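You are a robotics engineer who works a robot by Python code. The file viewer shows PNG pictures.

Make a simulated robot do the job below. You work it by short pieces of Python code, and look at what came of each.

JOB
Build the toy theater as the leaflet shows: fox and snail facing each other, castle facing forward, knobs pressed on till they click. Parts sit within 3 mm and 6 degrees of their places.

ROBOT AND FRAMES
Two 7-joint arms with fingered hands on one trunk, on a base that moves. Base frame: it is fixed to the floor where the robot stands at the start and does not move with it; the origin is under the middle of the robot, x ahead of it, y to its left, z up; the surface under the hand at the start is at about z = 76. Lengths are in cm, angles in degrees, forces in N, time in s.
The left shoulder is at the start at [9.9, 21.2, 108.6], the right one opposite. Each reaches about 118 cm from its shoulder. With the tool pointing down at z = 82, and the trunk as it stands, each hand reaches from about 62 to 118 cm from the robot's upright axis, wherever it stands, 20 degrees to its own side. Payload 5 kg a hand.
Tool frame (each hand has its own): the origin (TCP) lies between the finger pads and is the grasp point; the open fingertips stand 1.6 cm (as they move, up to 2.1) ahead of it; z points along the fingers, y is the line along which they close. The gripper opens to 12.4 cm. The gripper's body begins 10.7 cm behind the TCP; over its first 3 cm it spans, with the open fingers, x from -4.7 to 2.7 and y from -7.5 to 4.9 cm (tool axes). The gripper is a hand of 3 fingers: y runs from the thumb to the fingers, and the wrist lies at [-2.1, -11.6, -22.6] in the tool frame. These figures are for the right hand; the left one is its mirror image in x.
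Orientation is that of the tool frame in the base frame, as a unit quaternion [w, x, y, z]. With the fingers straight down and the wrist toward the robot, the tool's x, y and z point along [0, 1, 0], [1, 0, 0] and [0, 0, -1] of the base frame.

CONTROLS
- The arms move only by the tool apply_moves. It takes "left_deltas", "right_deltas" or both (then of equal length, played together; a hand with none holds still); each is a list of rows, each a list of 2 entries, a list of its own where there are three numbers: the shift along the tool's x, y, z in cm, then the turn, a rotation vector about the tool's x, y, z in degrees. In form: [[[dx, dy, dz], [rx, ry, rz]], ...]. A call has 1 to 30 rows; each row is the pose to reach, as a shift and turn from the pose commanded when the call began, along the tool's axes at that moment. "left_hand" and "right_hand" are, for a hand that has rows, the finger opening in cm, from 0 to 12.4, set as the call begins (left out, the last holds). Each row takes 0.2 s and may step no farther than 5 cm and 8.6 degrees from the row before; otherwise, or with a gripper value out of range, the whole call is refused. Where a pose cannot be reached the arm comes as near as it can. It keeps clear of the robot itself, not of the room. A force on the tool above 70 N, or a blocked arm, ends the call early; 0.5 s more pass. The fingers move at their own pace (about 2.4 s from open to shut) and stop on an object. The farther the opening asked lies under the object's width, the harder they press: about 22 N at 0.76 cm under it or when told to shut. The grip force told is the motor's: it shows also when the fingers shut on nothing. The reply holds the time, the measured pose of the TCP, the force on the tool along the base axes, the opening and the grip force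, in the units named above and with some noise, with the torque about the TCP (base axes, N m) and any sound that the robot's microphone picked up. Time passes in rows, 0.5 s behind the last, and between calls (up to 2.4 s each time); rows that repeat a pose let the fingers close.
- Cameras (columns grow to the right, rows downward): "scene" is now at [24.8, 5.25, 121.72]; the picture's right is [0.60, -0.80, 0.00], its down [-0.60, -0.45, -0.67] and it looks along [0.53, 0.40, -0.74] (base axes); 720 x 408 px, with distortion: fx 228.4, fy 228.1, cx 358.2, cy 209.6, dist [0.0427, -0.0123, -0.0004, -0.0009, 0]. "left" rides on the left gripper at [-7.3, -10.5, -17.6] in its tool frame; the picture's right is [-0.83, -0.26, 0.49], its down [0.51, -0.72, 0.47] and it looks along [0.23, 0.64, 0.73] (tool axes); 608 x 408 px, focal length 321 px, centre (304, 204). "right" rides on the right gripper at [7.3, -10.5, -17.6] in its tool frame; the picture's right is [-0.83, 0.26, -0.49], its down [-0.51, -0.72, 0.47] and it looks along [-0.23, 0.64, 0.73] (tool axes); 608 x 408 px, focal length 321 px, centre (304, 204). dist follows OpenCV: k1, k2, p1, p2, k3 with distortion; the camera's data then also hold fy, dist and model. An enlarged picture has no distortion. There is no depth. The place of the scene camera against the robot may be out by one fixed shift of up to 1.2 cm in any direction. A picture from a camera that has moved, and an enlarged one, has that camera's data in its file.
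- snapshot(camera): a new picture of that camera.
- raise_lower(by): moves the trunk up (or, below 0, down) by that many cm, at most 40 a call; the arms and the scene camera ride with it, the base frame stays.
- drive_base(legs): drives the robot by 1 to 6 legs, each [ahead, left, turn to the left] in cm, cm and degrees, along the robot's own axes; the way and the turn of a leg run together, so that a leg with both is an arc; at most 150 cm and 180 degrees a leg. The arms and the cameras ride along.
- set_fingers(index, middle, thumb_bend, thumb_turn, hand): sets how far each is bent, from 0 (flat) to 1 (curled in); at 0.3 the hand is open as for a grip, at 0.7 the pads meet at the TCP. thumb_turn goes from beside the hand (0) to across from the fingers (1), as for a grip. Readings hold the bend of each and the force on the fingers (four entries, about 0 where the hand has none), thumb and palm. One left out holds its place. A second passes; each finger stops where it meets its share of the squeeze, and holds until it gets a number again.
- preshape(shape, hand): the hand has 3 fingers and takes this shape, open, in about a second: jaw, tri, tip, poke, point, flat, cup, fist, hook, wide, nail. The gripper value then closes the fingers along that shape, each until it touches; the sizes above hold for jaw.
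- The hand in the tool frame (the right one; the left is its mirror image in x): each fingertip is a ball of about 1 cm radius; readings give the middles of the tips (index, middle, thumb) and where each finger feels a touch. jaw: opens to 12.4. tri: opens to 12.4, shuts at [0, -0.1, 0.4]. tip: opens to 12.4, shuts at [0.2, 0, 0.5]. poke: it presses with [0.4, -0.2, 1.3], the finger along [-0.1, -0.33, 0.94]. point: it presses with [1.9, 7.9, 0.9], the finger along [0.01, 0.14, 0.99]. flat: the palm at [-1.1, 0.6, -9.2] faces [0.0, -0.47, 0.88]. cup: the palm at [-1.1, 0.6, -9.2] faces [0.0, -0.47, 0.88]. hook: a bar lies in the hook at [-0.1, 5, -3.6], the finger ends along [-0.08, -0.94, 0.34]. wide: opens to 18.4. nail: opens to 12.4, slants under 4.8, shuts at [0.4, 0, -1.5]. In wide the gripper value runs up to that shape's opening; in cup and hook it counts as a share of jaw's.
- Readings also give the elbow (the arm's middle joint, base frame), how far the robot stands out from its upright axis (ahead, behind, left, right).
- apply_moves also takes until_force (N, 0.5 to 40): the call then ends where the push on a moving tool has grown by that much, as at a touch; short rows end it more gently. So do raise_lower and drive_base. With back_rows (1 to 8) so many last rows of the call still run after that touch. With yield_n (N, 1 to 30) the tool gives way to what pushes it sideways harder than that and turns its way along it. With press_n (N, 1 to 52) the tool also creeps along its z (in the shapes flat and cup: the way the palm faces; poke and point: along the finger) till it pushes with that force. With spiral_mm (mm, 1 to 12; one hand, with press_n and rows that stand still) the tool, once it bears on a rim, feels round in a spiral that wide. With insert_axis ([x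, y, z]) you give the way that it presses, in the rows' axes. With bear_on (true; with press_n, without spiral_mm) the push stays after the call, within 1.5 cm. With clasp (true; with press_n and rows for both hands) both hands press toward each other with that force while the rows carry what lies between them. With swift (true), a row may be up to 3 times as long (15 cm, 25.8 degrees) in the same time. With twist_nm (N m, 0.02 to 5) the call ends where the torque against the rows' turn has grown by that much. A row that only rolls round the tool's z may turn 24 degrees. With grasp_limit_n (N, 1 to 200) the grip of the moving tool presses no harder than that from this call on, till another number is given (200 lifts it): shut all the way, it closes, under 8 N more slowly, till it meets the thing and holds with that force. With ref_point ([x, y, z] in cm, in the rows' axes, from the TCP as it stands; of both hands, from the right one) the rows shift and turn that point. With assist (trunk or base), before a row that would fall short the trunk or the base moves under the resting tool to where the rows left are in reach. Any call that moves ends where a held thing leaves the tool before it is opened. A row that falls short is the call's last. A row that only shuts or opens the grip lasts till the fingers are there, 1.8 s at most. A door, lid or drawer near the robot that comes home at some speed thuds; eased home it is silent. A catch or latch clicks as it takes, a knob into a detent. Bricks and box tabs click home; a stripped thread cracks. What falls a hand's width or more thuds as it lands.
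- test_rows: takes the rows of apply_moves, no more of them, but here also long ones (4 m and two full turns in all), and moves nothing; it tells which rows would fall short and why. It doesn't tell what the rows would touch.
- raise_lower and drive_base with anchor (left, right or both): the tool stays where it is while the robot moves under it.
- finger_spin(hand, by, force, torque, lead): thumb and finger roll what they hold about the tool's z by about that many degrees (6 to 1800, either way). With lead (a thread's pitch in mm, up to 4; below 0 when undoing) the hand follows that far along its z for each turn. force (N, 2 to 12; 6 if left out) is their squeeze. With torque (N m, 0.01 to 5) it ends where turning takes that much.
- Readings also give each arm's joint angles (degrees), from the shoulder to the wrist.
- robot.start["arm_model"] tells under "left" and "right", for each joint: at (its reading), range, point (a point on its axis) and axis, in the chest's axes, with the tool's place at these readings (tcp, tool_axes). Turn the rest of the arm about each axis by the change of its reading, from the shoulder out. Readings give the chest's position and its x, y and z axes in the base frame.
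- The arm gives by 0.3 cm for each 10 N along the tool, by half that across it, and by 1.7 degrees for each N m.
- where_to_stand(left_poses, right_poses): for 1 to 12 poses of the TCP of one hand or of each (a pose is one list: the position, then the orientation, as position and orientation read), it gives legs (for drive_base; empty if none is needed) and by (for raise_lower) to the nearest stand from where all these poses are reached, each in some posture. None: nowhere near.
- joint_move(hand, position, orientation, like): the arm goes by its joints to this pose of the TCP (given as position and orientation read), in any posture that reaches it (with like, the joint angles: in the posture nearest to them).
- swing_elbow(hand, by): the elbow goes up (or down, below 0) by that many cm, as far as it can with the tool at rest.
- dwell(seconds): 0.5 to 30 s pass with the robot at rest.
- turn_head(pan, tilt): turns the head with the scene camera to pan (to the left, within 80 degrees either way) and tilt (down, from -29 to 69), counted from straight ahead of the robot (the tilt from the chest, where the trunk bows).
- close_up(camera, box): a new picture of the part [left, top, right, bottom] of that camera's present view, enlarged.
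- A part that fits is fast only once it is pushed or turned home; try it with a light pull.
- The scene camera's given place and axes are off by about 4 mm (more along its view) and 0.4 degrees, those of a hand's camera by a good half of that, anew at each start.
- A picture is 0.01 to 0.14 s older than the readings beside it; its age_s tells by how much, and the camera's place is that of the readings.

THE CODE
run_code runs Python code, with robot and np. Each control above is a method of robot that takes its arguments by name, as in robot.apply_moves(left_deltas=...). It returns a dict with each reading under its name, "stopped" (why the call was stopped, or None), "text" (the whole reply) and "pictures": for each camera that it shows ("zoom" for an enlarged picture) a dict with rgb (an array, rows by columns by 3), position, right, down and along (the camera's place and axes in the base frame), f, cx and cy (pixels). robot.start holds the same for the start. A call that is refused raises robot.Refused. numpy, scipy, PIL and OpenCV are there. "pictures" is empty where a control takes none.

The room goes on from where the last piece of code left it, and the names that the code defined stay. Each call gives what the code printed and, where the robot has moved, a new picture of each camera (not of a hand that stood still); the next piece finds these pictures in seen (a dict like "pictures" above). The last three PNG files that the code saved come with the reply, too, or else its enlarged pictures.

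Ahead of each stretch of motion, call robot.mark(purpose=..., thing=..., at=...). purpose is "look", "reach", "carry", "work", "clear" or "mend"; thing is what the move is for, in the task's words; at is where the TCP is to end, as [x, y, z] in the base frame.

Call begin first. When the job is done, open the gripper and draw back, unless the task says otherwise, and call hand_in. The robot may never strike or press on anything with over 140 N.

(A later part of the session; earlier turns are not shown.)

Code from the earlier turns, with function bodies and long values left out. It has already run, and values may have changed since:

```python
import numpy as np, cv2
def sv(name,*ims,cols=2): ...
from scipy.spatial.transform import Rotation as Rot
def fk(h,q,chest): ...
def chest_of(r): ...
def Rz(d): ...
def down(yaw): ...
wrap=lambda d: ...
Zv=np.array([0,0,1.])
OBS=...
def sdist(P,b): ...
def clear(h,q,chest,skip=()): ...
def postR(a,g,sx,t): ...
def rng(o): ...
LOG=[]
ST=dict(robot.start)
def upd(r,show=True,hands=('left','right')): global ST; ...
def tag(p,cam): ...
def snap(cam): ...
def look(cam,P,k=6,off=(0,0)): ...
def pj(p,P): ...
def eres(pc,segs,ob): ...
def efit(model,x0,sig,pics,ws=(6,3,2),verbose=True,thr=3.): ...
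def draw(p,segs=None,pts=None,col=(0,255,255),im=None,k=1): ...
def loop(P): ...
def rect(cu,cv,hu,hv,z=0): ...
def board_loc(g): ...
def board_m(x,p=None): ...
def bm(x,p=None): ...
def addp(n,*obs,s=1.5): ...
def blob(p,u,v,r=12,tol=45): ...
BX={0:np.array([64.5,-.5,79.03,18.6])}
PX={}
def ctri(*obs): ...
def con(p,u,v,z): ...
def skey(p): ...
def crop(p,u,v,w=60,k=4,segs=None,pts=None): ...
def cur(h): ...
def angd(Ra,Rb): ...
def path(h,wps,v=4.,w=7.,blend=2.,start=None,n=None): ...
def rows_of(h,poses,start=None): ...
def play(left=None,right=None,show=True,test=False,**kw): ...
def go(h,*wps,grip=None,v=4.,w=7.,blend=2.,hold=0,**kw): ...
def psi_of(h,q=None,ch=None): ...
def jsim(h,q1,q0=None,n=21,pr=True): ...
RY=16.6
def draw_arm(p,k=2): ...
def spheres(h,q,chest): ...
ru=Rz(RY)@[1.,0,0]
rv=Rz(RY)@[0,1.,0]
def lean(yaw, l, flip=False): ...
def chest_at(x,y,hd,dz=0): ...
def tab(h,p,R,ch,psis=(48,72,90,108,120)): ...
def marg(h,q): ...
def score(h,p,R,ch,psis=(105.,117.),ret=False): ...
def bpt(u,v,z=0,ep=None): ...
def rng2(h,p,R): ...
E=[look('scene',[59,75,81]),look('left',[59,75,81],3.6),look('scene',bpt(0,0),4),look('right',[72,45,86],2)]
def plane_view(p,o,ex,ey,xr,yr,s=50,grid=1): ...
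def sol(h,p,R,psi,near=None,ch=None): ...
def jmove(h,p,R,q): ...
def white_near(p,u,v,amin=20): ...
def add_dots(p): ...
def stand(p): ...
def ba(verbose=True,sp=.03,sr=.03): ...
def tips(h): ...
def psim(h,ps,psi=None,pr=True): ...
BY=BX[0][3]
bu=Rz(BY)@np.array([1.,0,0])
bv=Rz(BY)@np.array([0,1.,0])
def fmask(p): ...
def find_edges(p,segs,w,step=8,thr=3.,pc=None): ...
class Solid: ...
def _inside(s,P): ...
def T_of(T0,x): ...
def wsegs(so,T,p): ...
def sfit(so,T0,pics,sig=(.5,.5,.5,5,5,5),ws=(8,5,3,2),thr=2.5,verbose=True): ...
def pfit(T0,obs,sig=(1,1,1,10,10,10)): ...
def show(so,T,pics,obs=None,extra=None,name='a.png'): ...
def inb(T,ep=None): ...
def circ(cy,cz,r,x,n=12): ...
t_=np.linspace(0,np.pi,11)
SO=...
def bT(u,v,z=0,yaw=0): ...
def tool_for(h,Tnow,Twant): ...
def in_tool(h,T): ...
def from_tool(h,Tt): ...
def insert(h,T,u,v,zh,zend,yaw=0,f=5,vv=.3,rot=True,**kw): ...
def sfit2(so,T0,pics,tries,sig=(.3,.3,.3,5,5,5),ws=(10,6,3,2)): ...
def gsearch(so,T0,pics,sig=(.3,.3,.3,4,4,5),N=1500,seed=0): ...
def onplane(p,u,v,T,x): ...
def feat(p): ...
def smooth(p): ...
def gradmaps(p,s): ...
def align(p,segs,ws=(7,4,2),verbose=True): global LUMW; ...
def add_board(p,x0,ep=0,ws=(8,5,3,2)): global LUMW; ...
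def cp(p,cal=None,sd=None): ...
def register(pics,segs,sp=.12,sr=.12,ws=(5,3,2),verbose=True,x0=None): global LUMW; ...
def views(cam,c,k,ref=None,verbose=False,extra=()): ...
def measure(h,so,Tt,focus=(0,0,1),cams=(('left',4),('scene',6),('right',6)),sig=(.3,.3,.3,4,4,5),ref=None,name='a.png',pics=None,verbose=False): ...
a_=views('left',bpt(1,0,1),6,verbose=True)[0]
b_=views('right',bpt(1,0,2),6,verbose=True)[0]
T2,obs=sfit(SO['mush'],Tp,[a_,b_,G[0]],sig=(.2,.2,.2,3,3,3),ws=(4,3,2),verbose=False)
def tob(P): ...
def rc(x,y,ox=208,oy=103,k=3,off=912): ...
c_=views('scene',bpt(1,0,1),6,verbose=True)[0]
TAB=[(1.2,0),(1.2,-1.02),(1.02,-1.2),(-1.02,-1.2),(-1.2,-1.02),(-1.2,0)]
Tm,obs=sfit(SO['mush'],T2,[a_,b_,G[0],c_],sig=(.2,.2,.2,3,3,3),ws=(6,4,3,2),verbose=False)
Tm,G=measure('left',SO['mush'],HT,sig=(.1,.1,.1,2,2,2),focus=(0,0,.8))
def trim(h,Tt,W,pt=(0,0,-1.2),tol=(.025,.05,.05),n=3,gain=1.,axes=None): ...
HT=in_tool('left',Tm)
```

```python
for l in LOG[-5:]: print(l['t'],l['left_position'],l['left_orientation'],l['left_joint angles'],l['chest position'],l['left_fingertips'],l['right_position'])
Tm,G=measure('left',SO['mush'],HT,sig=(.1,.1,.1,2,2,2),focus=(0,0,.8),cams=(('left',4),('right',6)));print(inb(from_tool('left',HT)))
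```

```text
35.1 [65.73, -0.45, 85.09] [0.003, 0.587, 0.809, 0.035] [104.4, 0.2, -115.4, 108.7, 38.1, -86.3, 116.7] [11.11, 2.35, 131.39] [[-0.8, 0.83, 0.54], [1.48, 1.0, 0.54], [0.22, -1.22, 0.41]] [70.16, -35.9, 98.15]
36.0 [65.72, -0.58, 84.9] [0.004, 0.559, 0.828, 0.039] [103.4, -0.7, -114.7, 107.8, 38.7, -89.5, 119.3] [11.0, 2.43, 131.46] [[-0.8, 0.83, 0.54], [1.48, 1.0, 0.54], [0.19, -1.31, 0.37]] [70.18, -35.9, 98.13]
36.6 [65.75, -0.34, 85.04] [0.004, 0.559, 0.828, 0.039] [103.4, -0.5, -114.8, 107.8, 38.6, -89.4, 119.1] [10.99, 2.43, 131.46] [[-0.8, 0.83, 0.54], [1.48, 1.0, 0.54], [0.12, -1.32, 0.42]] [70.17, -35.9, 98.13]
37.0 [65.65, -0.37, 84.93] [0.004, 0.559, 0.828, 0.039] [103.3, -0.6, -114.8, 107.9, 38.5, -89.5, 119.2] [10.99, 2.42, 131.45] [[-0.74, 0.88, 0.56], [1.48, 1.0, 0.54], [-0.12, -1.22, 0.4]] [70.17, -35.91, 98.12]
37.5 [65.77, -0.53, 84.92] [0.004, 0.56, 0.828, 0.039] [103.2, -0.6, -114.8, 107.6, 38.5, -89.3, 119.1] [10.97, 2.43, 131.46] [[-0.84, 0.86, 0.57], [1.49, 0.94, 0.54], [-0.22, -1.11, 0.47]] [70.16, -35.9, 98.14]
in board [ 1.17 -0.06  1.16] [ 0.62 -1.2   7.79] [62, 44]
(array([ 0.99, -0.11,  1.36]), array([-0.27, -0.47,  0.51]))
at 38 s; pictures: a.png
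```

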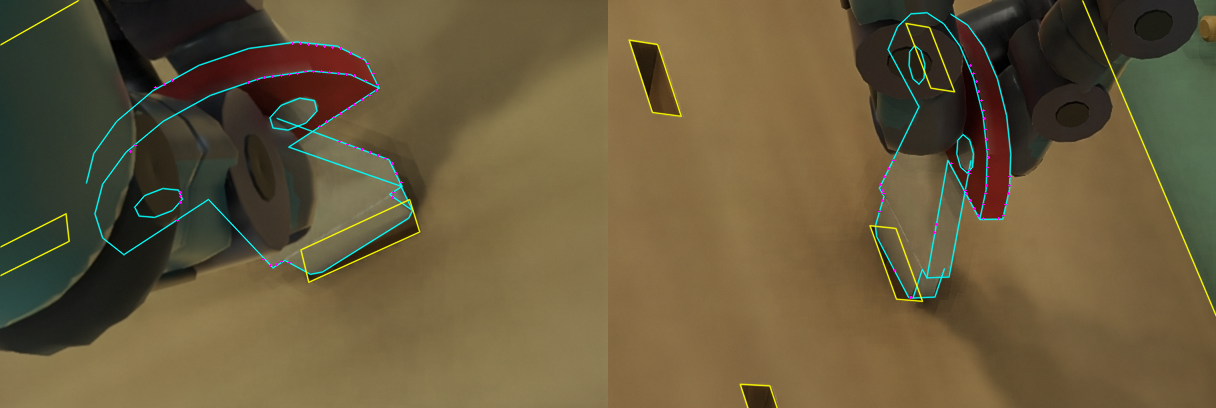

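```python
def Ry(d): return Rot.from_euler('y',d,degrees=True).as_matrix()
def Rx(d): return Rot.from_euler('x',d,degrees=True).as_matrix()
def edgeT(u,v,z,al,yaw=0,th=.3,ln=1.2):
    """pose leaned by al (top toward +u if >0) whose lowest edge is at (u,v,z) of the board"""
    R=Rz(BX[max(BX)][3])@Ry(al)@Rz(yaw);s=np.sign(al)*(1 if abs(wrap(yaw))<90 else -1);return bpt(u,v,z)-R@np.array([s*th,0,-ln]),R
Tn=(Tm[0],Tm[1]@Rz(-4))   # swivel taken at its middle
HT=in_tool('left',Tn)
a=tool_for('left',Tn,edgeT(1.0,0,.4,10))
r=go('left',(cur('left')[0]+.25*Zv,None,.5),a+(.5,),w=3.5,blend=1,hold=1,grasp_limit_n=200);tips('left')
Tm,G=measure('left',SO['mush'],HT,sig=(.25,.2,.2,3,4,5),focus=(0,0,.8))
print('low edge',tob(Tm[0]+Tm[1]@[.3,0,-1.2]))
```

```text
t 39.1 stopped None {'left_touch': [[-0.63, 0.25, 0.48], [1.44, 0.07, 0.41], [-0.18, -0.41, 0.4]], "left joints allow a turn about the tool's z of": [70.0, -80.0]}
  left p [66.33, -0.18, 85.29] F [-0.8, 0.4, 0.3] T [-0.01, -0.01, 0.01] gap 0.01 gf 22.2 el [49.57, 39.86, 124.15] q [103.7, 2.8, -111.0, 104.9, 48.2, -80.9, 108.4]
  err left [-0.03  0.03 -0.03] [ 0.29 -0.18  0.24] psi 99 clear (14.5, 'fore-leaf')
  tips [[-0.57, 0.8, 0.51], [1.52, 0.8, 0.41], [-0.1, -1.07, 0.39]] ff [14.9, 7.1, 0.0, 0.0, 21.9, 0.0] {'left_touch': [[-0.63, 0.25, 0.48], [1.44, 0.07, 0.41], [-0.18, -0.41, 0.4]]}
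in board [0.84 0.22 1.77] [ 2.34 10.65  6.43] [72, 58, 41]
low edge [0.91 0.29 0.54]
at 39 s; pictures: scene, left, a.png
```

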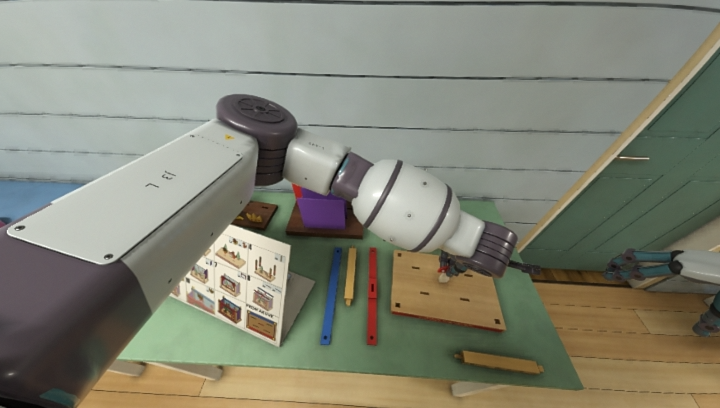

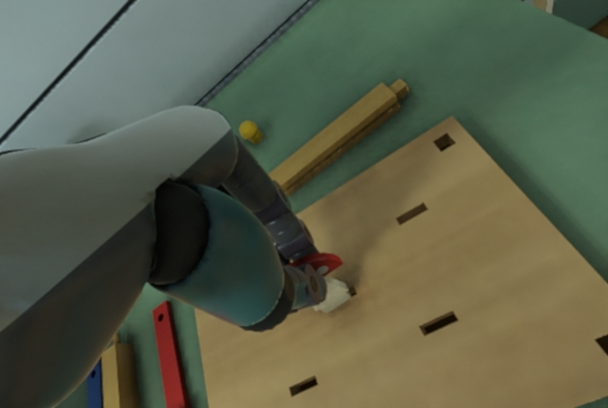

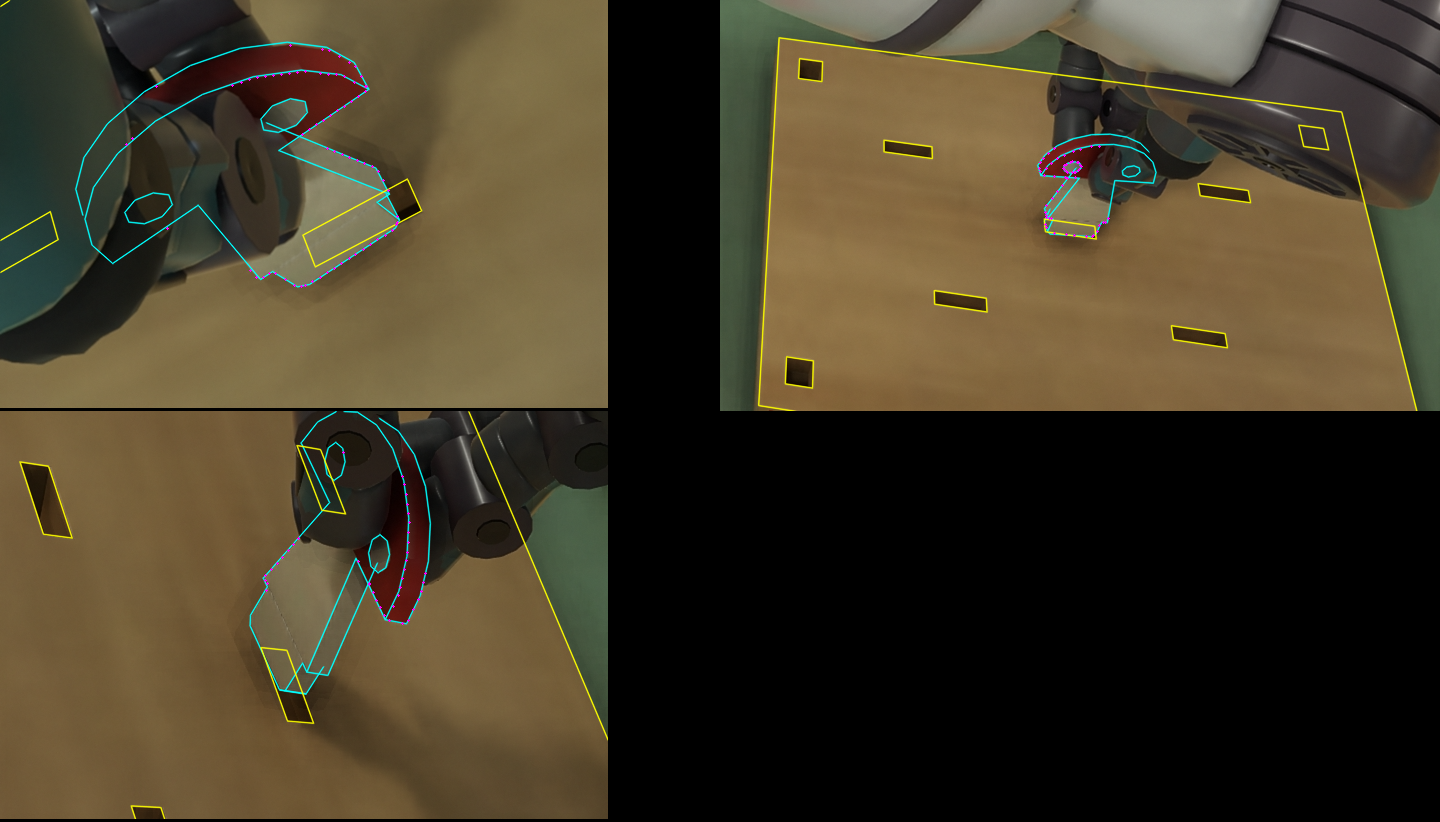

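```python
HT=in_tool('left',Tm)
a=tool_for('left',Tm,edgeT(1.08,0,.1,10,yaw=1.5))
r=go('left',a,v=.4,w=3,blend=0,hold=1);tips('left');T=from_tool('left',HT);print('low edge',tob(T[0]+T[1]@[.3,0,-1.2]))
p,R=cur('left');e=bpt(1.08,0,0)-(T[0]+T[1]@[.3,0,-1.2]);e[2]=0
ps=[(p+e,R)]*2+[(p+e+bu*s,R) for s in np.linspace(.1,.6,6)];ps+=[ps[-1]]*3
r=play(left=ps,press_n=2);tips('left')
Tm,G=measure('left',SO['mush'],HT,sig=(.25,.2,.2,3,4,5),focus=(0,0,.8))
print('low edge',tob(Tm[0]+Tm[1]@[.3,0,-1.2]))
```

```text
t 40.1 stopped None {'left_touch': [[-0.6, 0.34, 0.54], [1.51, 0.07, 0.29], [-0.02, -0.33, 0.39]], "left joints allow a turn about the tool's z of": [60.0, -90.0]}
  left p [66.47, -0.23, 84.93] F [-0.7, -0.5, 0.1] T [0.0, 0.0, 0.03] gap 0.01 gf 21.5 el [48.93, 41.21, 123.58] q [103.4, 4.8, -111.5, 106.4, 45.0, -76.3, 105.9]
  err left [0.05 0.01 0.05] [ 0.04  0.15 -0.08] psi 99 clear (13.9, 'fore-leaf')
  tips [[-0.57, 0.8, 0.51], [1.52, 0.8, 0.41], [-0.1, -1.03, 0.42]] ff [15.0, 7.0, 0.0, 0.1, 22.1, 0.1] {'left_touch': [[-0.6, 0.34, 0.54], [1.51, 0.07, 0.29], [-0.02, -0.33, 0.39]]}
low edge [1.12 0.01 0.15]
t 42.4 stopped None {'left_mean force': [-0.6, -1.14, 1.03], 'left_touch': [[-0.9, 0.25, 0.6], [1.72, 0.3, 0.4], [0.0, -0.5, 0.51]], 'right_mean force': [0.14, 0.1, -0.1], "left joints allow a turn about the tool's z of": [60.0, -90.0]}
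  left p [66.92, 0.06, 84.74] F [0.6, -1.4, 1.4] T [-0.03, 0.03, 0.02] gap 0.01 gf 22.1 el [48.57, 41.17, 123.29] q [103.1, 4.9, -111.4, 105.7, 44.9, -75.8, 105.4]
  err left [-0.08  0.11 -0.19] [-0.25  0.05  0.01] psi 99 clear (13.7, 'fore-leaf')
  tips [[-1.0, 0.77, 0.49], [1.56, 0.98, 0.5], [0.07, -1.1, 0.43]] ff [13.8, 8.7, 0.0, 0.0, 23.6, 0.0] {'left_touch': [[-0.9, 0.25, 0.6], [1.72, 0.3, 0.4], [0.0, -0.5, 0.51]]}
in board [1.16 0.11 1.11] [-1.48 14.02 -8.36] [81, 64, 47]
low edge [ 1.15  0.06 -0.13]
at 42 s; pictures: scene, left, a.png
```

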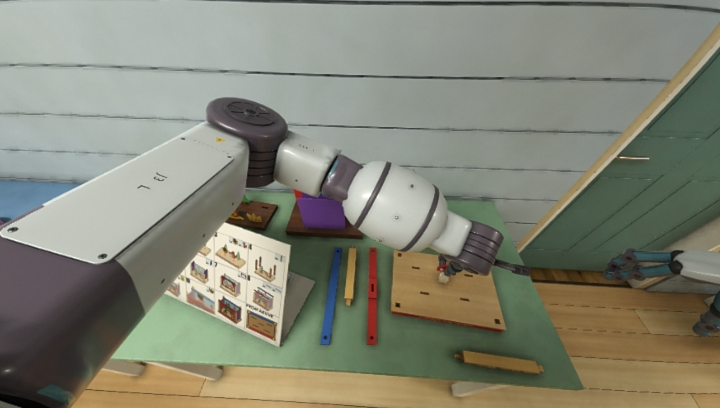

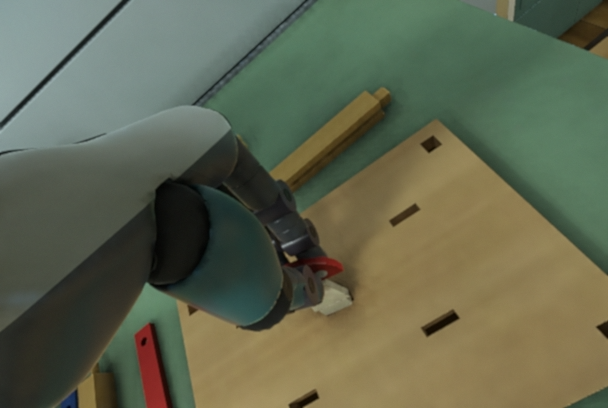

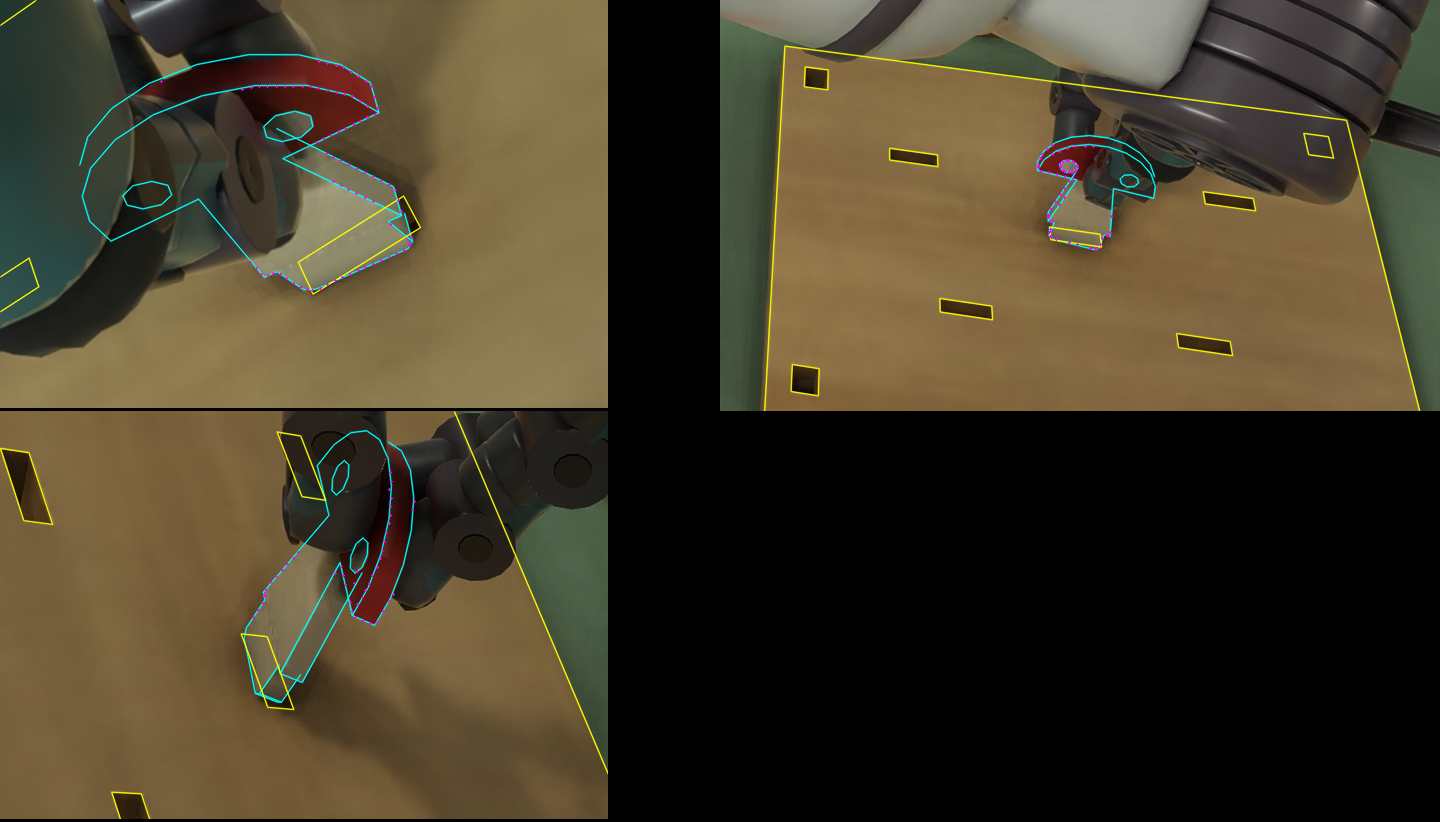

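```python
HT=in_tool('left',Tm)
piv=Tm[0]+Tm[1]@[.3,1.0,-1.2];p,R=cur('left')
ps=[(piv+Rz(a)@(p-piv)-.06*bv*a/9,Rz(a)@R) for a in np.linspace(1.5,9,6)];ps+=[ps[-1]]*3
r=play(left=ps,press_n=2.5);tips('left')
Tm,G=measure('left',SO['mush'],HT,sig=(.25,.2,.2,3,4,5),focus=(0,0,.8))
print('low edge',tob(Tm[0]+Tm[1]@[.3,0,-1.2]))
```

```text
t 44.4 stopped None {'left_mean force': [-0.23, -0.52, 1.03], 'left_touch': [[-0.84, 0.22, 0.54], [1.8, 0.35, 0.42], [0.0, -0.31, 0.62]], 'right_mean force': [0.27, -0.17, -0.42], "left joints allow a turn about the tool's z of": [70.0, -80.0]}
  left p [67.07, 0.12, 84.4] F [-0.9, 0.1, 3.4] T [0.0, 0.06, -0.05] gap 0.01 gf 21.9 el [48.61, 40.14, 122.08] q [101.3, 3.8, -109.9, 104.3, 45.7, -81.6, 111.9]
  err left [ 0.02 -0.12 -0.34] [-0.03  0.17  0.2 ] psi 97 clear (12.6, 'fore-leaf')
  tips [[-0.9, 0.75, 0.55], [1.56, 0.98, 0.5], [0.07, -1.1, 0.43]] ff [13.0, 9.9, 0.0, 0.1, 23.9, 0.0] {'left_touch': [[-0.84, 0.22, 0.54], [1.8, 0.35, 0.42], [0.0, -0.31, 0.62]]}
in board [1.29 0.08 0.89] [-2.09 13.89  0.71] [51, 50, 43]
low edge [ 1.3   0.04 -0.35]
at 44 s; pictures: scene, left, a.png
```

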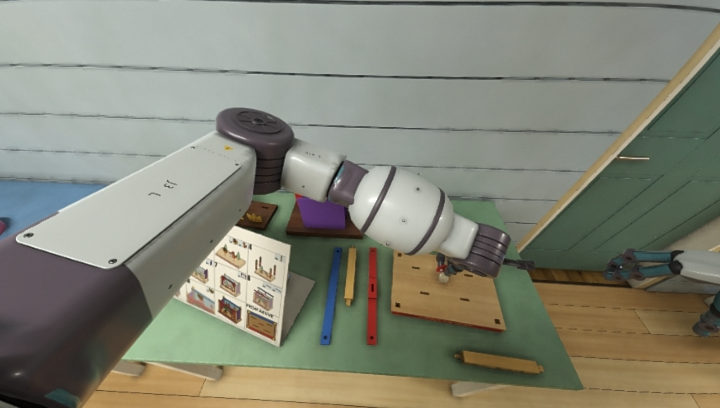

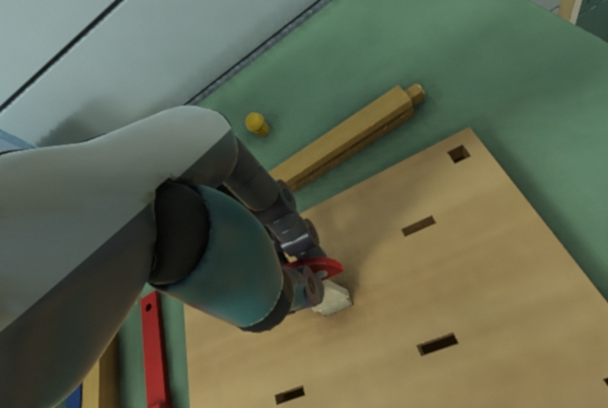

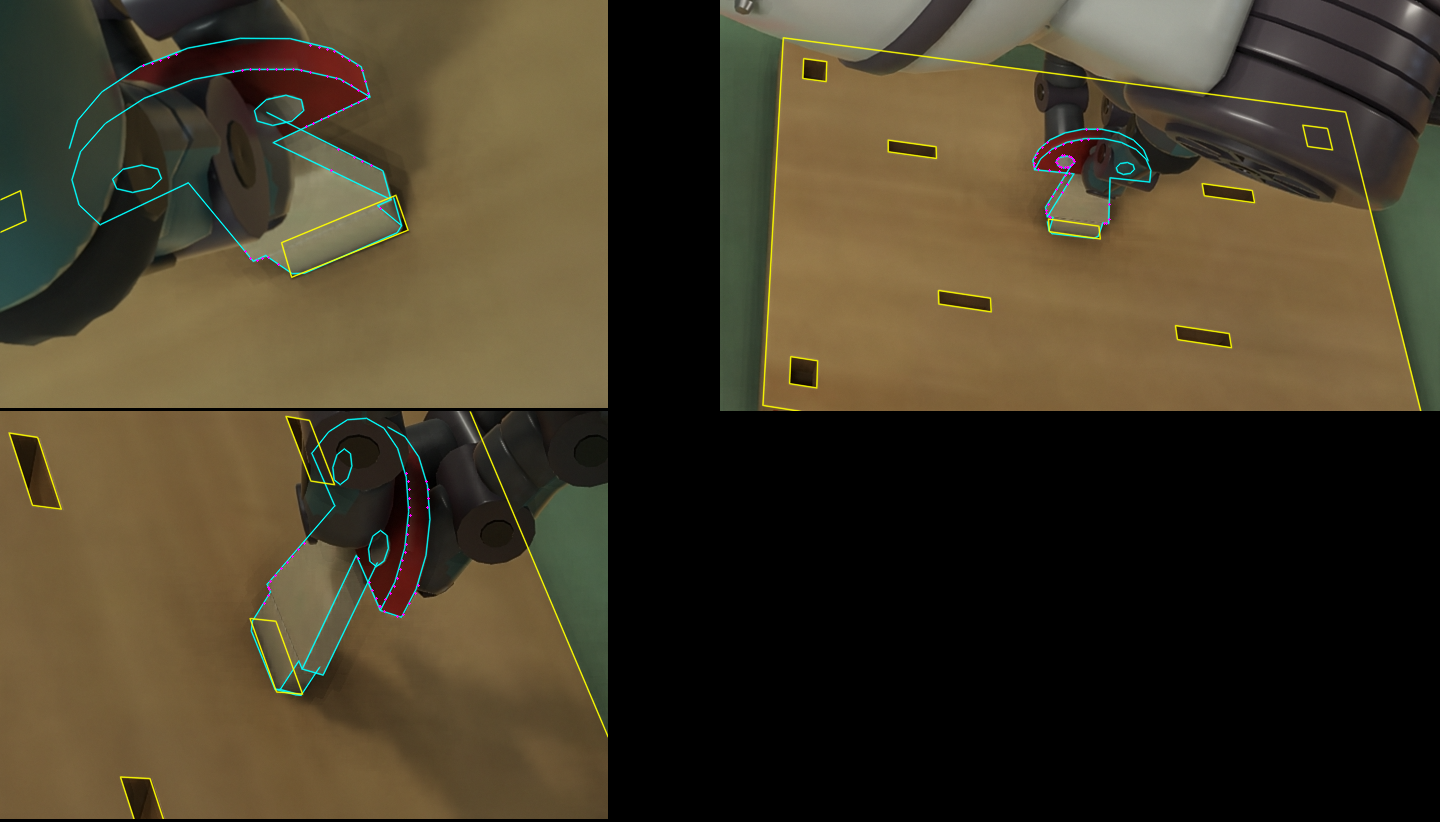

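```python
def upright(h,T,u,v,n=5,hold=6,f=4,yaw=0,frac=1.,**kw):
    piv=bpt(u,v,0);p,R=cur(h);rv_=Rot.from_matrix(Rz(BX[max(BX)][3]+yaw)@T[1].T).as_rotvec()*frac
    ps=[(piv+Q@(p-piv),Q@R) for Q in [Rot.from_rotvec(rv_*s).as_matrix() for s in np.linspace(0,1,n+1)[1:]]];ps+=[ps[-1]]*hold
    ax=R.T@(-(T[1][:,2]+2*Zv));ax/=np.linalg.norm(ax)
    r=play(**{h:ps},press_n=f,**kw);tips(h);return r
HT=in_tool('left',Tm)
r=upright('left',Tm,1,0,frac=.95)
Tm,G=measure('left',SO['mush'],HT,sig=(.2,.2,.2,3,4,4),focus=(0,0,1.5))
```

```text
t 47.0 stopped None {'left_mean force': [-0.95, -0.78, 0.97], 'left_touch': [[-0.88, 0.18, 0.58], [1.59, 0.31, 0.45], [-0.05, -0.35, 0.49]], 'right_mean force': [0.04, -0.17, 0.16], "left joints allow a turn about the tool's z of": [180.0, -70.0]}
  left p [65.8, -0.58, 83.75] F [-1.3, -1.2, -1.3] T [-0.02, 0.03, -0.04] gap 0.01 gf 21.6 el [49.79, 37.39, 120.78] q [100.5, 0.2, -115.3, 108.2, 32.3, -90.3, 120.5]
  err left [-0.11 -0.1  -0.85] [ 0.02 -0.23 -0.26] psi 98 clear (11.6, 'fore-leaf')
  tips [[-0.92, 0.72, 0.59], [1.56, 0.98, 0.5], [0.07, -1.05, 0.38]] ff [13.5, 8.9, 0.0, 0.1, 23.8, 0.0] {'left_touch': [[-0.88, 0.18, 0.58], [1.59, 0.31, 0.45], [-0.05, -0.35, 0.49]]}
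in board [ 1.05  0.03 -0.07] [-0.74  1.98  1.45] [53, 0, 41]
at 47 s; pictures: scene, left, a.png
```

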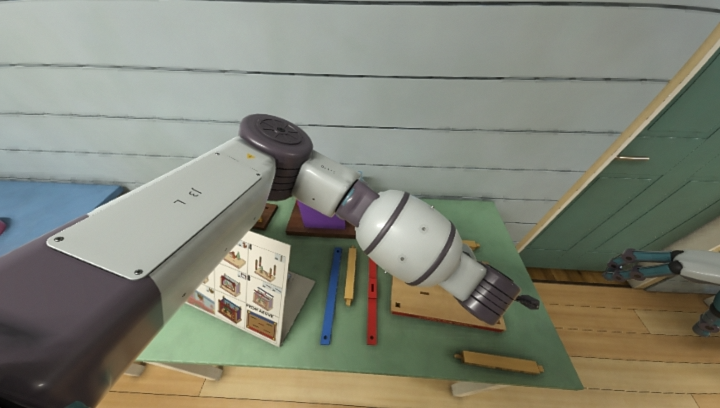

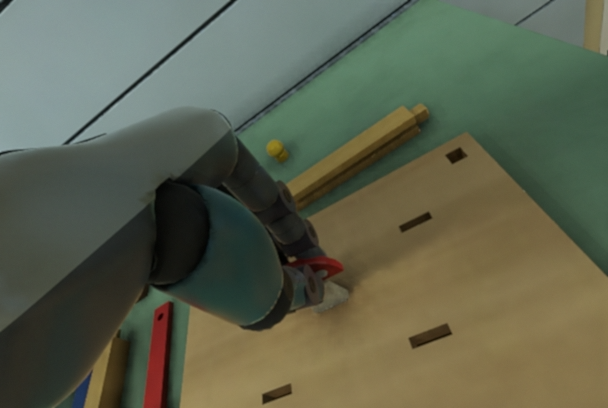

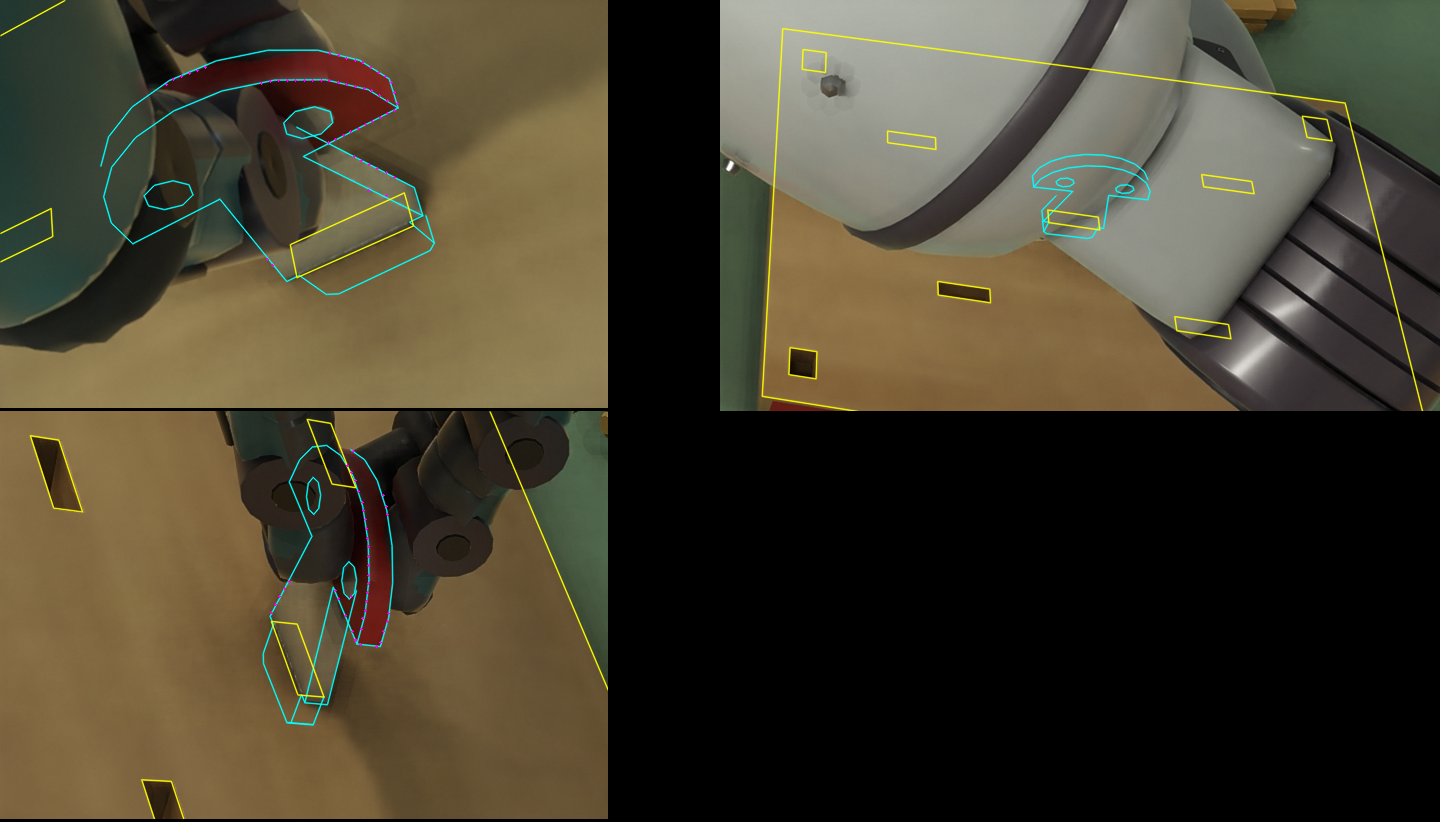

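```python
def release(h,up,opening=3.0,wait=3,then=(),v=3.5,**kw):
    p,R=cur(h);ps=[(p,R)]*wait+path(h,[(p+np.array(up),R,2.)]+list(then),v=v,blend=1.5)
    return play(**{h:ps,h+'_hand':opening},**kw)
robot.mark(purpose='clear',thing='mushroom',at=[62,8,101])
r=release('left',3*Zv,then=[(np.array([63,6,101.]),down(BY))])
MUSH=(PX['dotL']+PX['dotR'])/2+.3*ru-4.0*Zv
FIG={'mush':MUSH,'tree1':MUSH+8.6*rv,'tree2':MUSH+17.2*rv,'crown':MUSH-7*ru,'snail':MUSH-7*ru+8.6*rv,'fox':MUSH-7*ru+17.2*rv}
pg=FIG['tree1']+19*Zv-.2*rv
q=sol('left',pg,down(RY),118);print(np.round(q));o=jsim('left',q);print([x[0].tolist() for x in o[::2]])
G=[look('scene',bpt(1,0,2),6),look('right',bpt(1,0,2),6)];sv('a.png',*G)
```

```text
t 50.9 stopped None {"left joints allow a turn about the tool's z of": [260.0, -70.0]}
  left p [63.13, 6.15, 100.99] F [1.0, -0.3, -0.5] T [-0.03, 0.03, 0.0] gap 2.84 gf 0.1 el [46.16, 47.57, 132.05] q [112.4, 13.3, -102.2, 122.6, 50.2, -91.0, 109.5]
  err left [ 0.13  0.15 -0.01] [ 0.25 -0.04  0.06] psi 98 clear (20.4, 'fore-leaf')
[ 134.   62. -139.   87.   89.  -28.   23.]
min (7.2, 'hand-panels') [[63.1, 6.1, 100.7], [66.8, 18.9, 97.2], [68.9, 32.6, 95.7], [69.2, 47.1, 95.5], [67.4, 62.2, 96.1], [62.5, 77.8, 96.8]]
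[[63.1, 6.1, 100.7], [65.1, 12.4, 98.7], [66.8, 18.9, 97.2], [68.0, 25.7, 96.3], [68.9, 32.6, 95.7], [69.3, 39.8, 95.5], [69.2, 47.1, 95.5], [68.6, 54.6, 95.8], [67.4, 62.2, 96.1], [65.4, 70.0, 96.5], [62.5, 77.8, 96.8]]
at 51 s; pictures: scene, left, a.png
```

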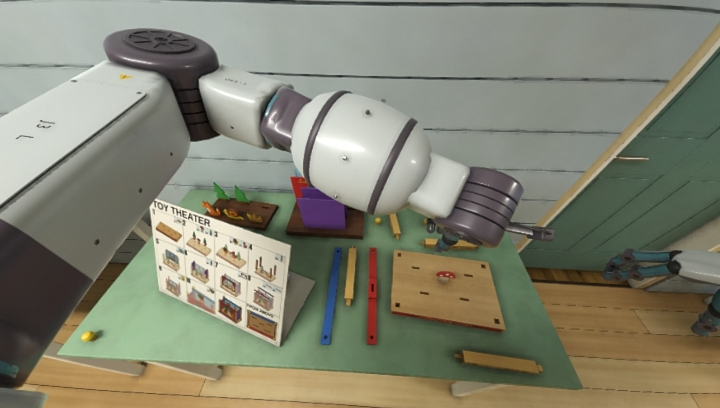

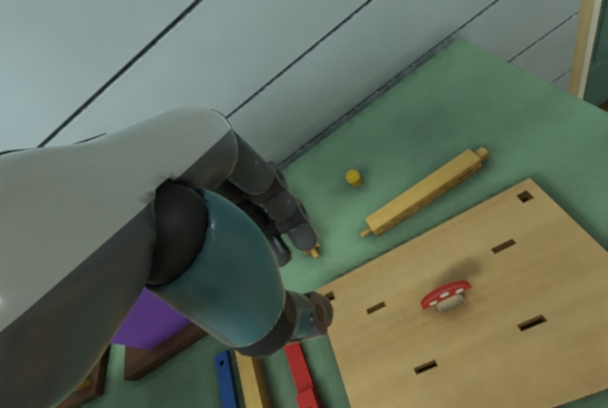

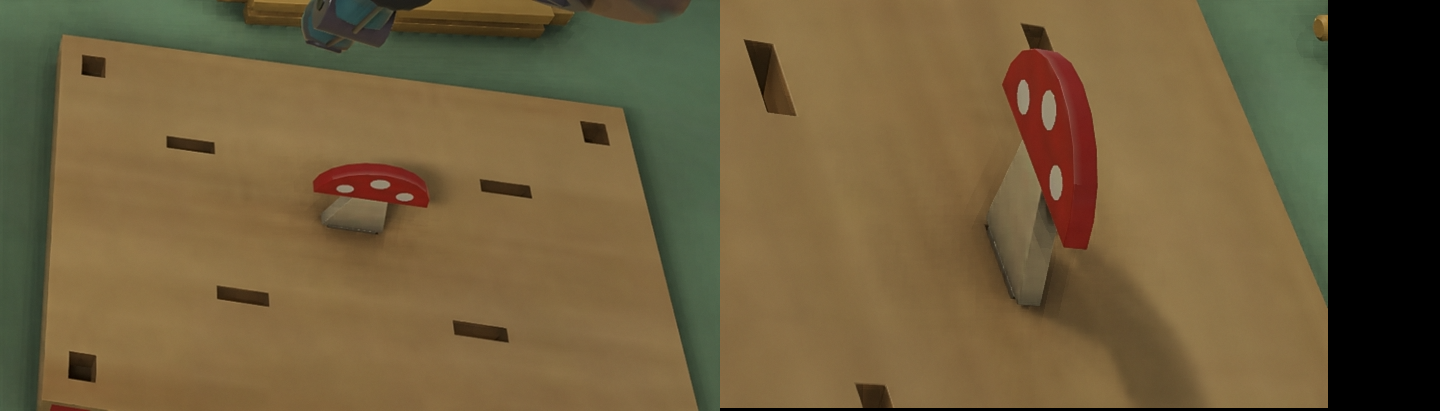

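```python
_sph=spheres
def spheres(h,q,chest):
    P,r,nm=_sph(h,q,chest);t,R,_,_=fk(h,q,chest)
    return np.vstack([P,t+R@[0,0,.3],t+R@[0,0,-4]]),np.r_[r,.9,3.5],nm+['tip','fing']
def clear(h,q,chest,skip=()):
    P,r,nm=spheres(h,q,chest);best=(99,'')
    for k,b in OBS.items():
        if k in skip: continue
        d=sdist(P,b)-r
        if k=='table': d[-2:]=99
        i=d.argmin()
        if d[i]<best[0]: best=(round(float(d[i]),1),nm[i]+'-'+k)
    return best
tr_=[(1.4,0),(.7,1.95),(2.7,1.95),(1.2,5.05),(2.0,5.05),(0,10.05)]
SO['tree']=Solid([(tr_+[(-y,z) for y,z in tr_[-2::-1]]+TAB[::-1],-.3,.3)])
NOREF=np.zeros((0,2,3))
def mrack(so,T0,pics,sig=(.2,.2,.15,1,3,1.5),name='a.png'):
    best=None
    for sd in (0,1):
        T1=gsearch(so,T0,pics,sig,N=800,seed=sd) if sd else T0
        T2,obs=sfit(so,T1,pics,sig=np.array(sig)*.7,ws=(4,3,2) if sd else (9,6,3,2),verbose=False);n=sum(len(o) for o in obs)
        if best is None or n>best[0]: best=(n,T2,obs)
    _,T2,obs=best;print('at',T2[0],Rot.from_matrix(T0[1].T@T2[1]).as_rotvec(degrees=True),[len(o) for o in obs]);show(so,T2,pics,obs,None,name);return T2
pg=FIG['tree1']+25*Zv-.2*rv
q=sol('left',pg,down(RY),116);print(np.round(q));o=jsim('left',q)
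if min(x[1][0] for x in o)>2.5:
    robot.mark(purpose='reach',thing='tree',at=[float(x) for x in FIG['tree1']+6.2*Zv])
    jmove('left',pg,down(RY),q)
    r=go('left',(FIG['tree1']+13*Zv-.2*rv,down(RY)),v=3,blend=1.5)
    Tt=mrack(SO['tree'],(FIG['tree1'],Rz(RY)),[look('left',FIG['tree1']+5*Zv,3),look('scene',FIG['tree1']+5*Zv,6),E[0],E[1]])
```

```text
[ 141.   63. -141.   88.   93.  -33.   20.]
min (2.3, 'tip-panels') [[63.1, 6.1, 100.7], [66.8, 19.7, 98.2], [68.7, 33.9, 98.0], [68.9, 48.3, 99.3], [67.0, 63.0, 101.2], [62.5, 77.8, 102.8]]
at 51 s; pictures: none, as the robot has not moved
```

```python
robot.mark(purpose='reach',thing='tree',at=[float(x) for x in FIG['tree1']+6.2*Zv])
ps=path('left',[(np.array([61,60,101.5]),down(RY)),(FIG['tree1']+20*Zv-.2*rv,down(RY))],v=4.6,blend=2.5)
o=psim('left',ps)
r=play(left=ps)
Tt=mrack(SO['tree'],(FIG['tree1'],Rz(RY)),[look('left',FIG['tree1']+5*Zv,3),look('scene',FIG['tree1']+5*Zv,6),E[0],E[1]])
```

```text
unreach 0 min (5.7, 'tip-panels') psi [98, 98, 98, 98, 98, 98, 98] end q [107.  69. -99.  87.  78. -43.  19.] marg 15
t 55.1 stopped None {"left joints allow a turn about the tool's z of": [160.0, -170.0]}
  left p [62.4, 77.75, 97.61] F [-1.0, -0.6, -0.3] T [-0.02, 0.05, 0.0] gap 2.84 gf 0.0 el [8.32, 70.74, 132.01] q [116.1, 68.0, -111.2, 87.4, 80.5, -39.1, 20.6]
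  err left [-0.11 -0.1  -0.23] [-0.02  0.16  0.07] psi 103 clear (11.5, 'hand-wall')
at [62.26 77.77 77.95] [-0.02  0.66 -0.34] [87, 56, 52, 34]
at 55 s; pictures: scene, left, a.png
```

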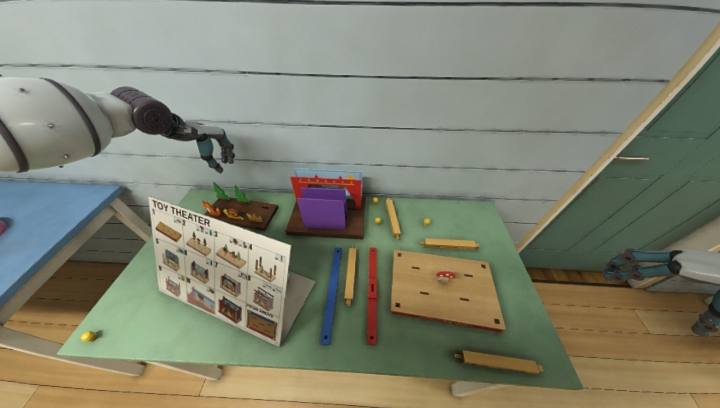

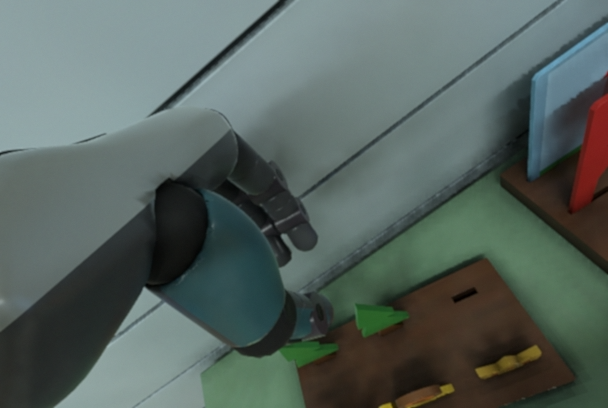

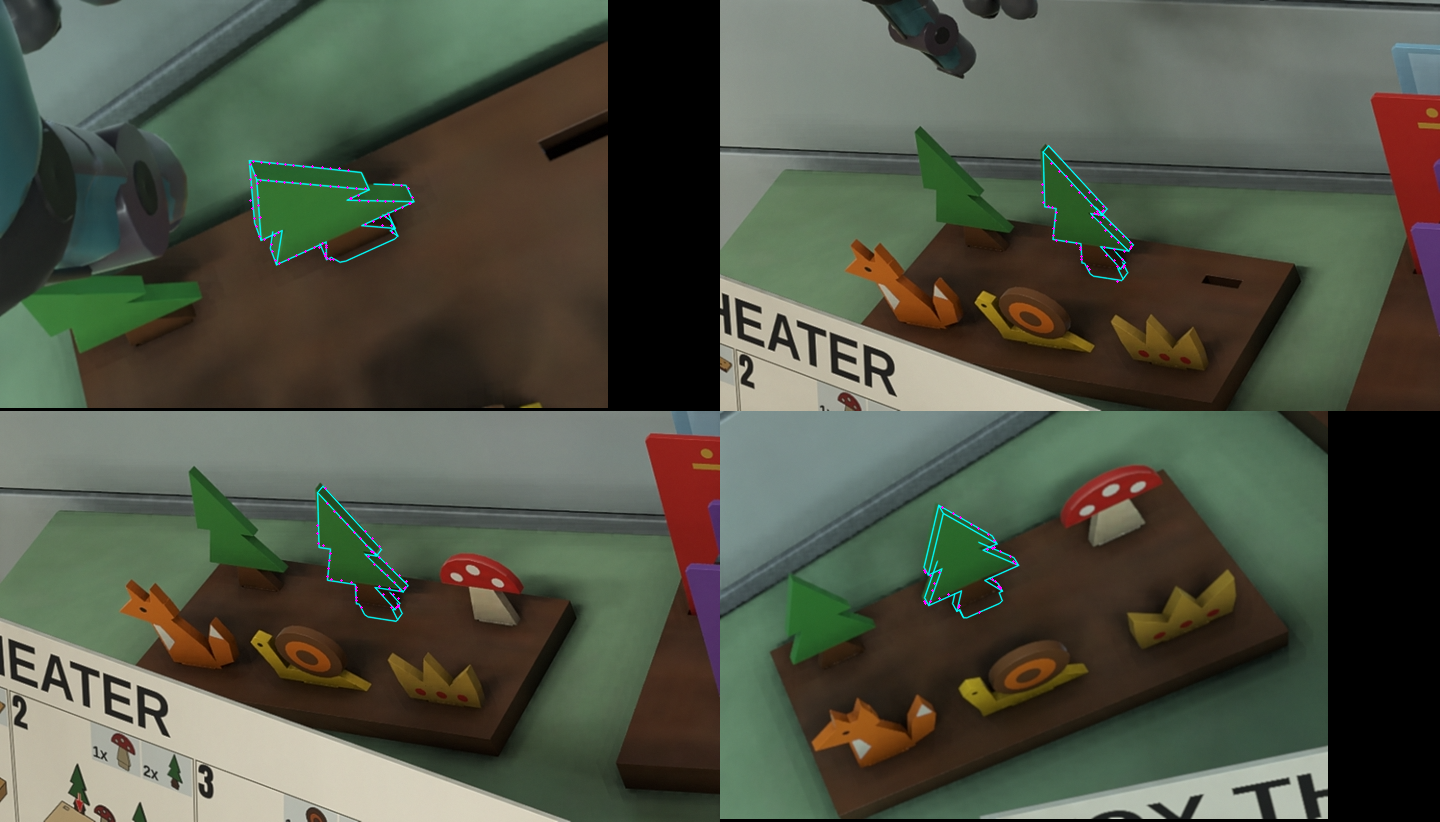

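```python
def elbow_to(h,psi):
    p,R=cur(h);q=sol(h,p,R,psi);dz=fk(h,q,chest_of(ST))[2][3][2]-fk(h,ST[h+'_joint angles'],chest_of(ST))[2][3][2]
    r=upd(robot.swing_elbow(hand=h,by=float(round(dz,1))),True,[h]);print('  by',round(dz,1),'psi',psi_of(h))
elbow_to('left',114)
def grasp(h,p,R,v=2.5,pre=(),limit=None,open_=None,fz=7):
    ps=path(h,list(pre)+[(p,R,v)],blend=1.5);o=psim(h,ps)
    kw={} if open_ is None else {h+'_hand':open_}
    r=play(**{h:ps},until_force=fz,**kw)
    if r['stopped']: return False
    kw={} if limit is None else {'grasp_limit_n':limit}
    r=play(**{h:[cur(h)]},**{h+'_hand':0},**kw,show=False);print('  gap',ST[h+'_finger_gap'],'gf',ST[h+'_grasp_force'],'F',ST[h+'_contact_force']);tips(h);return True
ok=grasp('left',Tt[0]+6.2*Zv-.3*rv+.1*ru,down(RY-.3))
sv('a.png',look('left',Tt[0]+4*Zv,4),look('scene',Tt[0]+5*Zv,6))
```

```text
t 56.6 stopped None {}
  left p [62.36, 77.77, 97.64] F [-0.2, 0.3, 0.1] T [0.02, 0.0, -0.01] gap 2.84 gf 0.0 el [10.8, 69.59, 137.8] q [134.0, 63.5, -136.4, 87.7, 87.7, -30.3, 22.6]
  by 5.2 psi 116
unreach 0 min (4.3, 'fore-leaf') psi [116, 120, 122] end q [ 118.   60. -133.   82.   80.  -20.   29.] marg 11
t 62.5 stopped None {"left joints allow a turn about the tool's z of": [0.0, 0.0]}
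  left p [62.44, 77.71, 84.22] F [-0.7, 0.4, -0.5] T [0.0, -0.02, -0.02] gap 2.84 gf 0.1 el [12.74, 70.15, 128.89] q [109.2, 62.1, -120.0, 80.8, 77.7, -24.4, 25.3]
  err left [-0.    0.2   0.07] [ 0.    0.   -0.04] psi 115 clear (3.4, 'fore-leaf')
  gap 0.19 gf 22.1 F [0.7, 0.5, 0.2]
  tips [[-0.81, 1.0, 0.53], [1.52, 0.92, 0.48], [-0.08, -1.12, 0.35]] ff [7.2, 4.6, 0.0, 0.0, 11.6, 0.0] {'left_touch': [[-0.9, 0.26, 0.44], [1.43, 0.25, 0.51], [0.03, -0.32, 0.37]]}
at 64 s; pictures: scene, left, a.png
```

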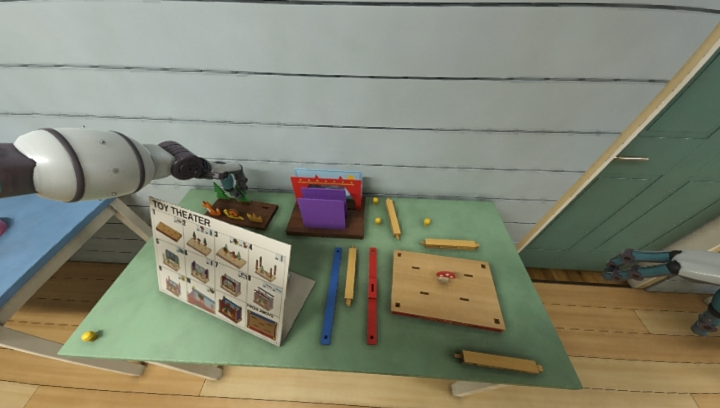

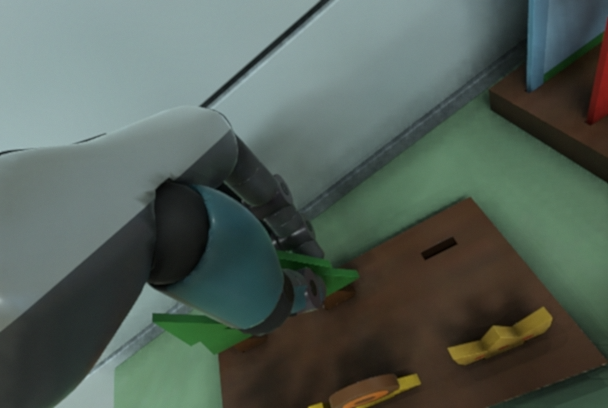

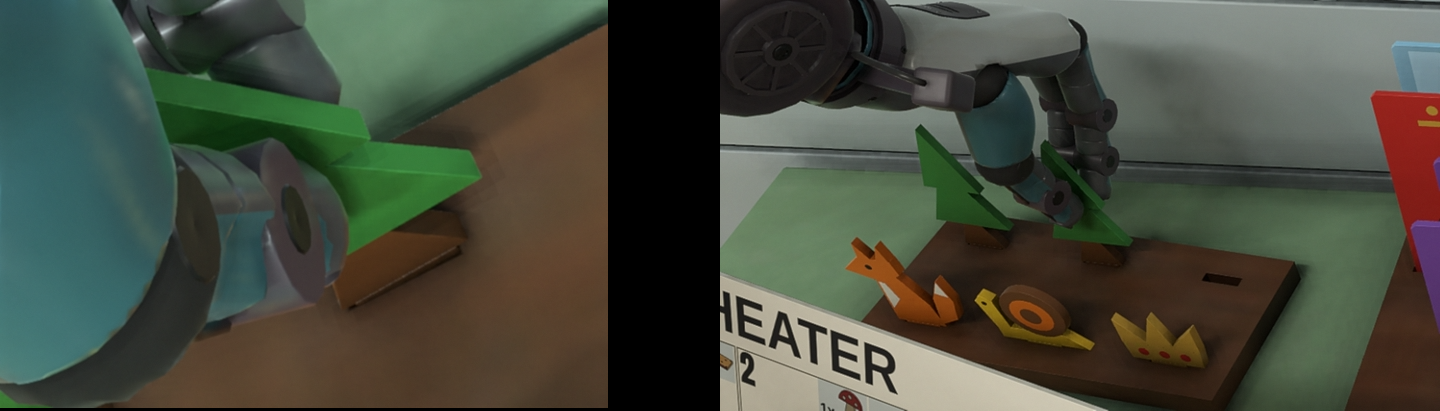

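```python
def lowedge(T,al=10,yaw=0,th=.3,ln=1.2): return T[0]+T[1]@[np.sign(al)*(1 if abs(wrap(yaw))<90 else -1)*th,0,-ln]
HT=in_tool('left',(Tt[0],Rz(RY-.3)))
robot.mark(purpose='carry',thing='tree',at=[float(x) for x in bpt(4.2,-8,6.2)])
p0,R0c=cur('left');a=tool_for('left',from_tool('left',HT),edgeT(4.2,-8,1.0,10))
ps=path('left',[(p0+2.2*Zv,R0c,.8),(p0+12*Zv-1*ru,R0c),(np.array([59,58,104.]),down(RY)),(np.array([63,18,103.]),down(BY)),(a[0]+7*Zv,a[1]),a+(2.5,)],v=4.8,blend=1.5)
print(len(ps));o=psim('left',ps,112);print(play(left=ps[-30:],test=True) if len(ps)<=30 else '')
```

```text
28
unreach 0 min (3.7, 'fore-leaf') psi [114, 112, 106, 102, 102, 102, 102, 102, 102, 102] end q [ 106.   -6. -110.   92.   58.  -75.  104.] marg 14
every row is in reach
left fingertips at the last pose, as now bent (base frame): [[72.9, -7.2, 86.7], [72.2, -5.0, 86.7], [70.7, -7.1, 87.2]]
at 64 s; pictures: scene
```

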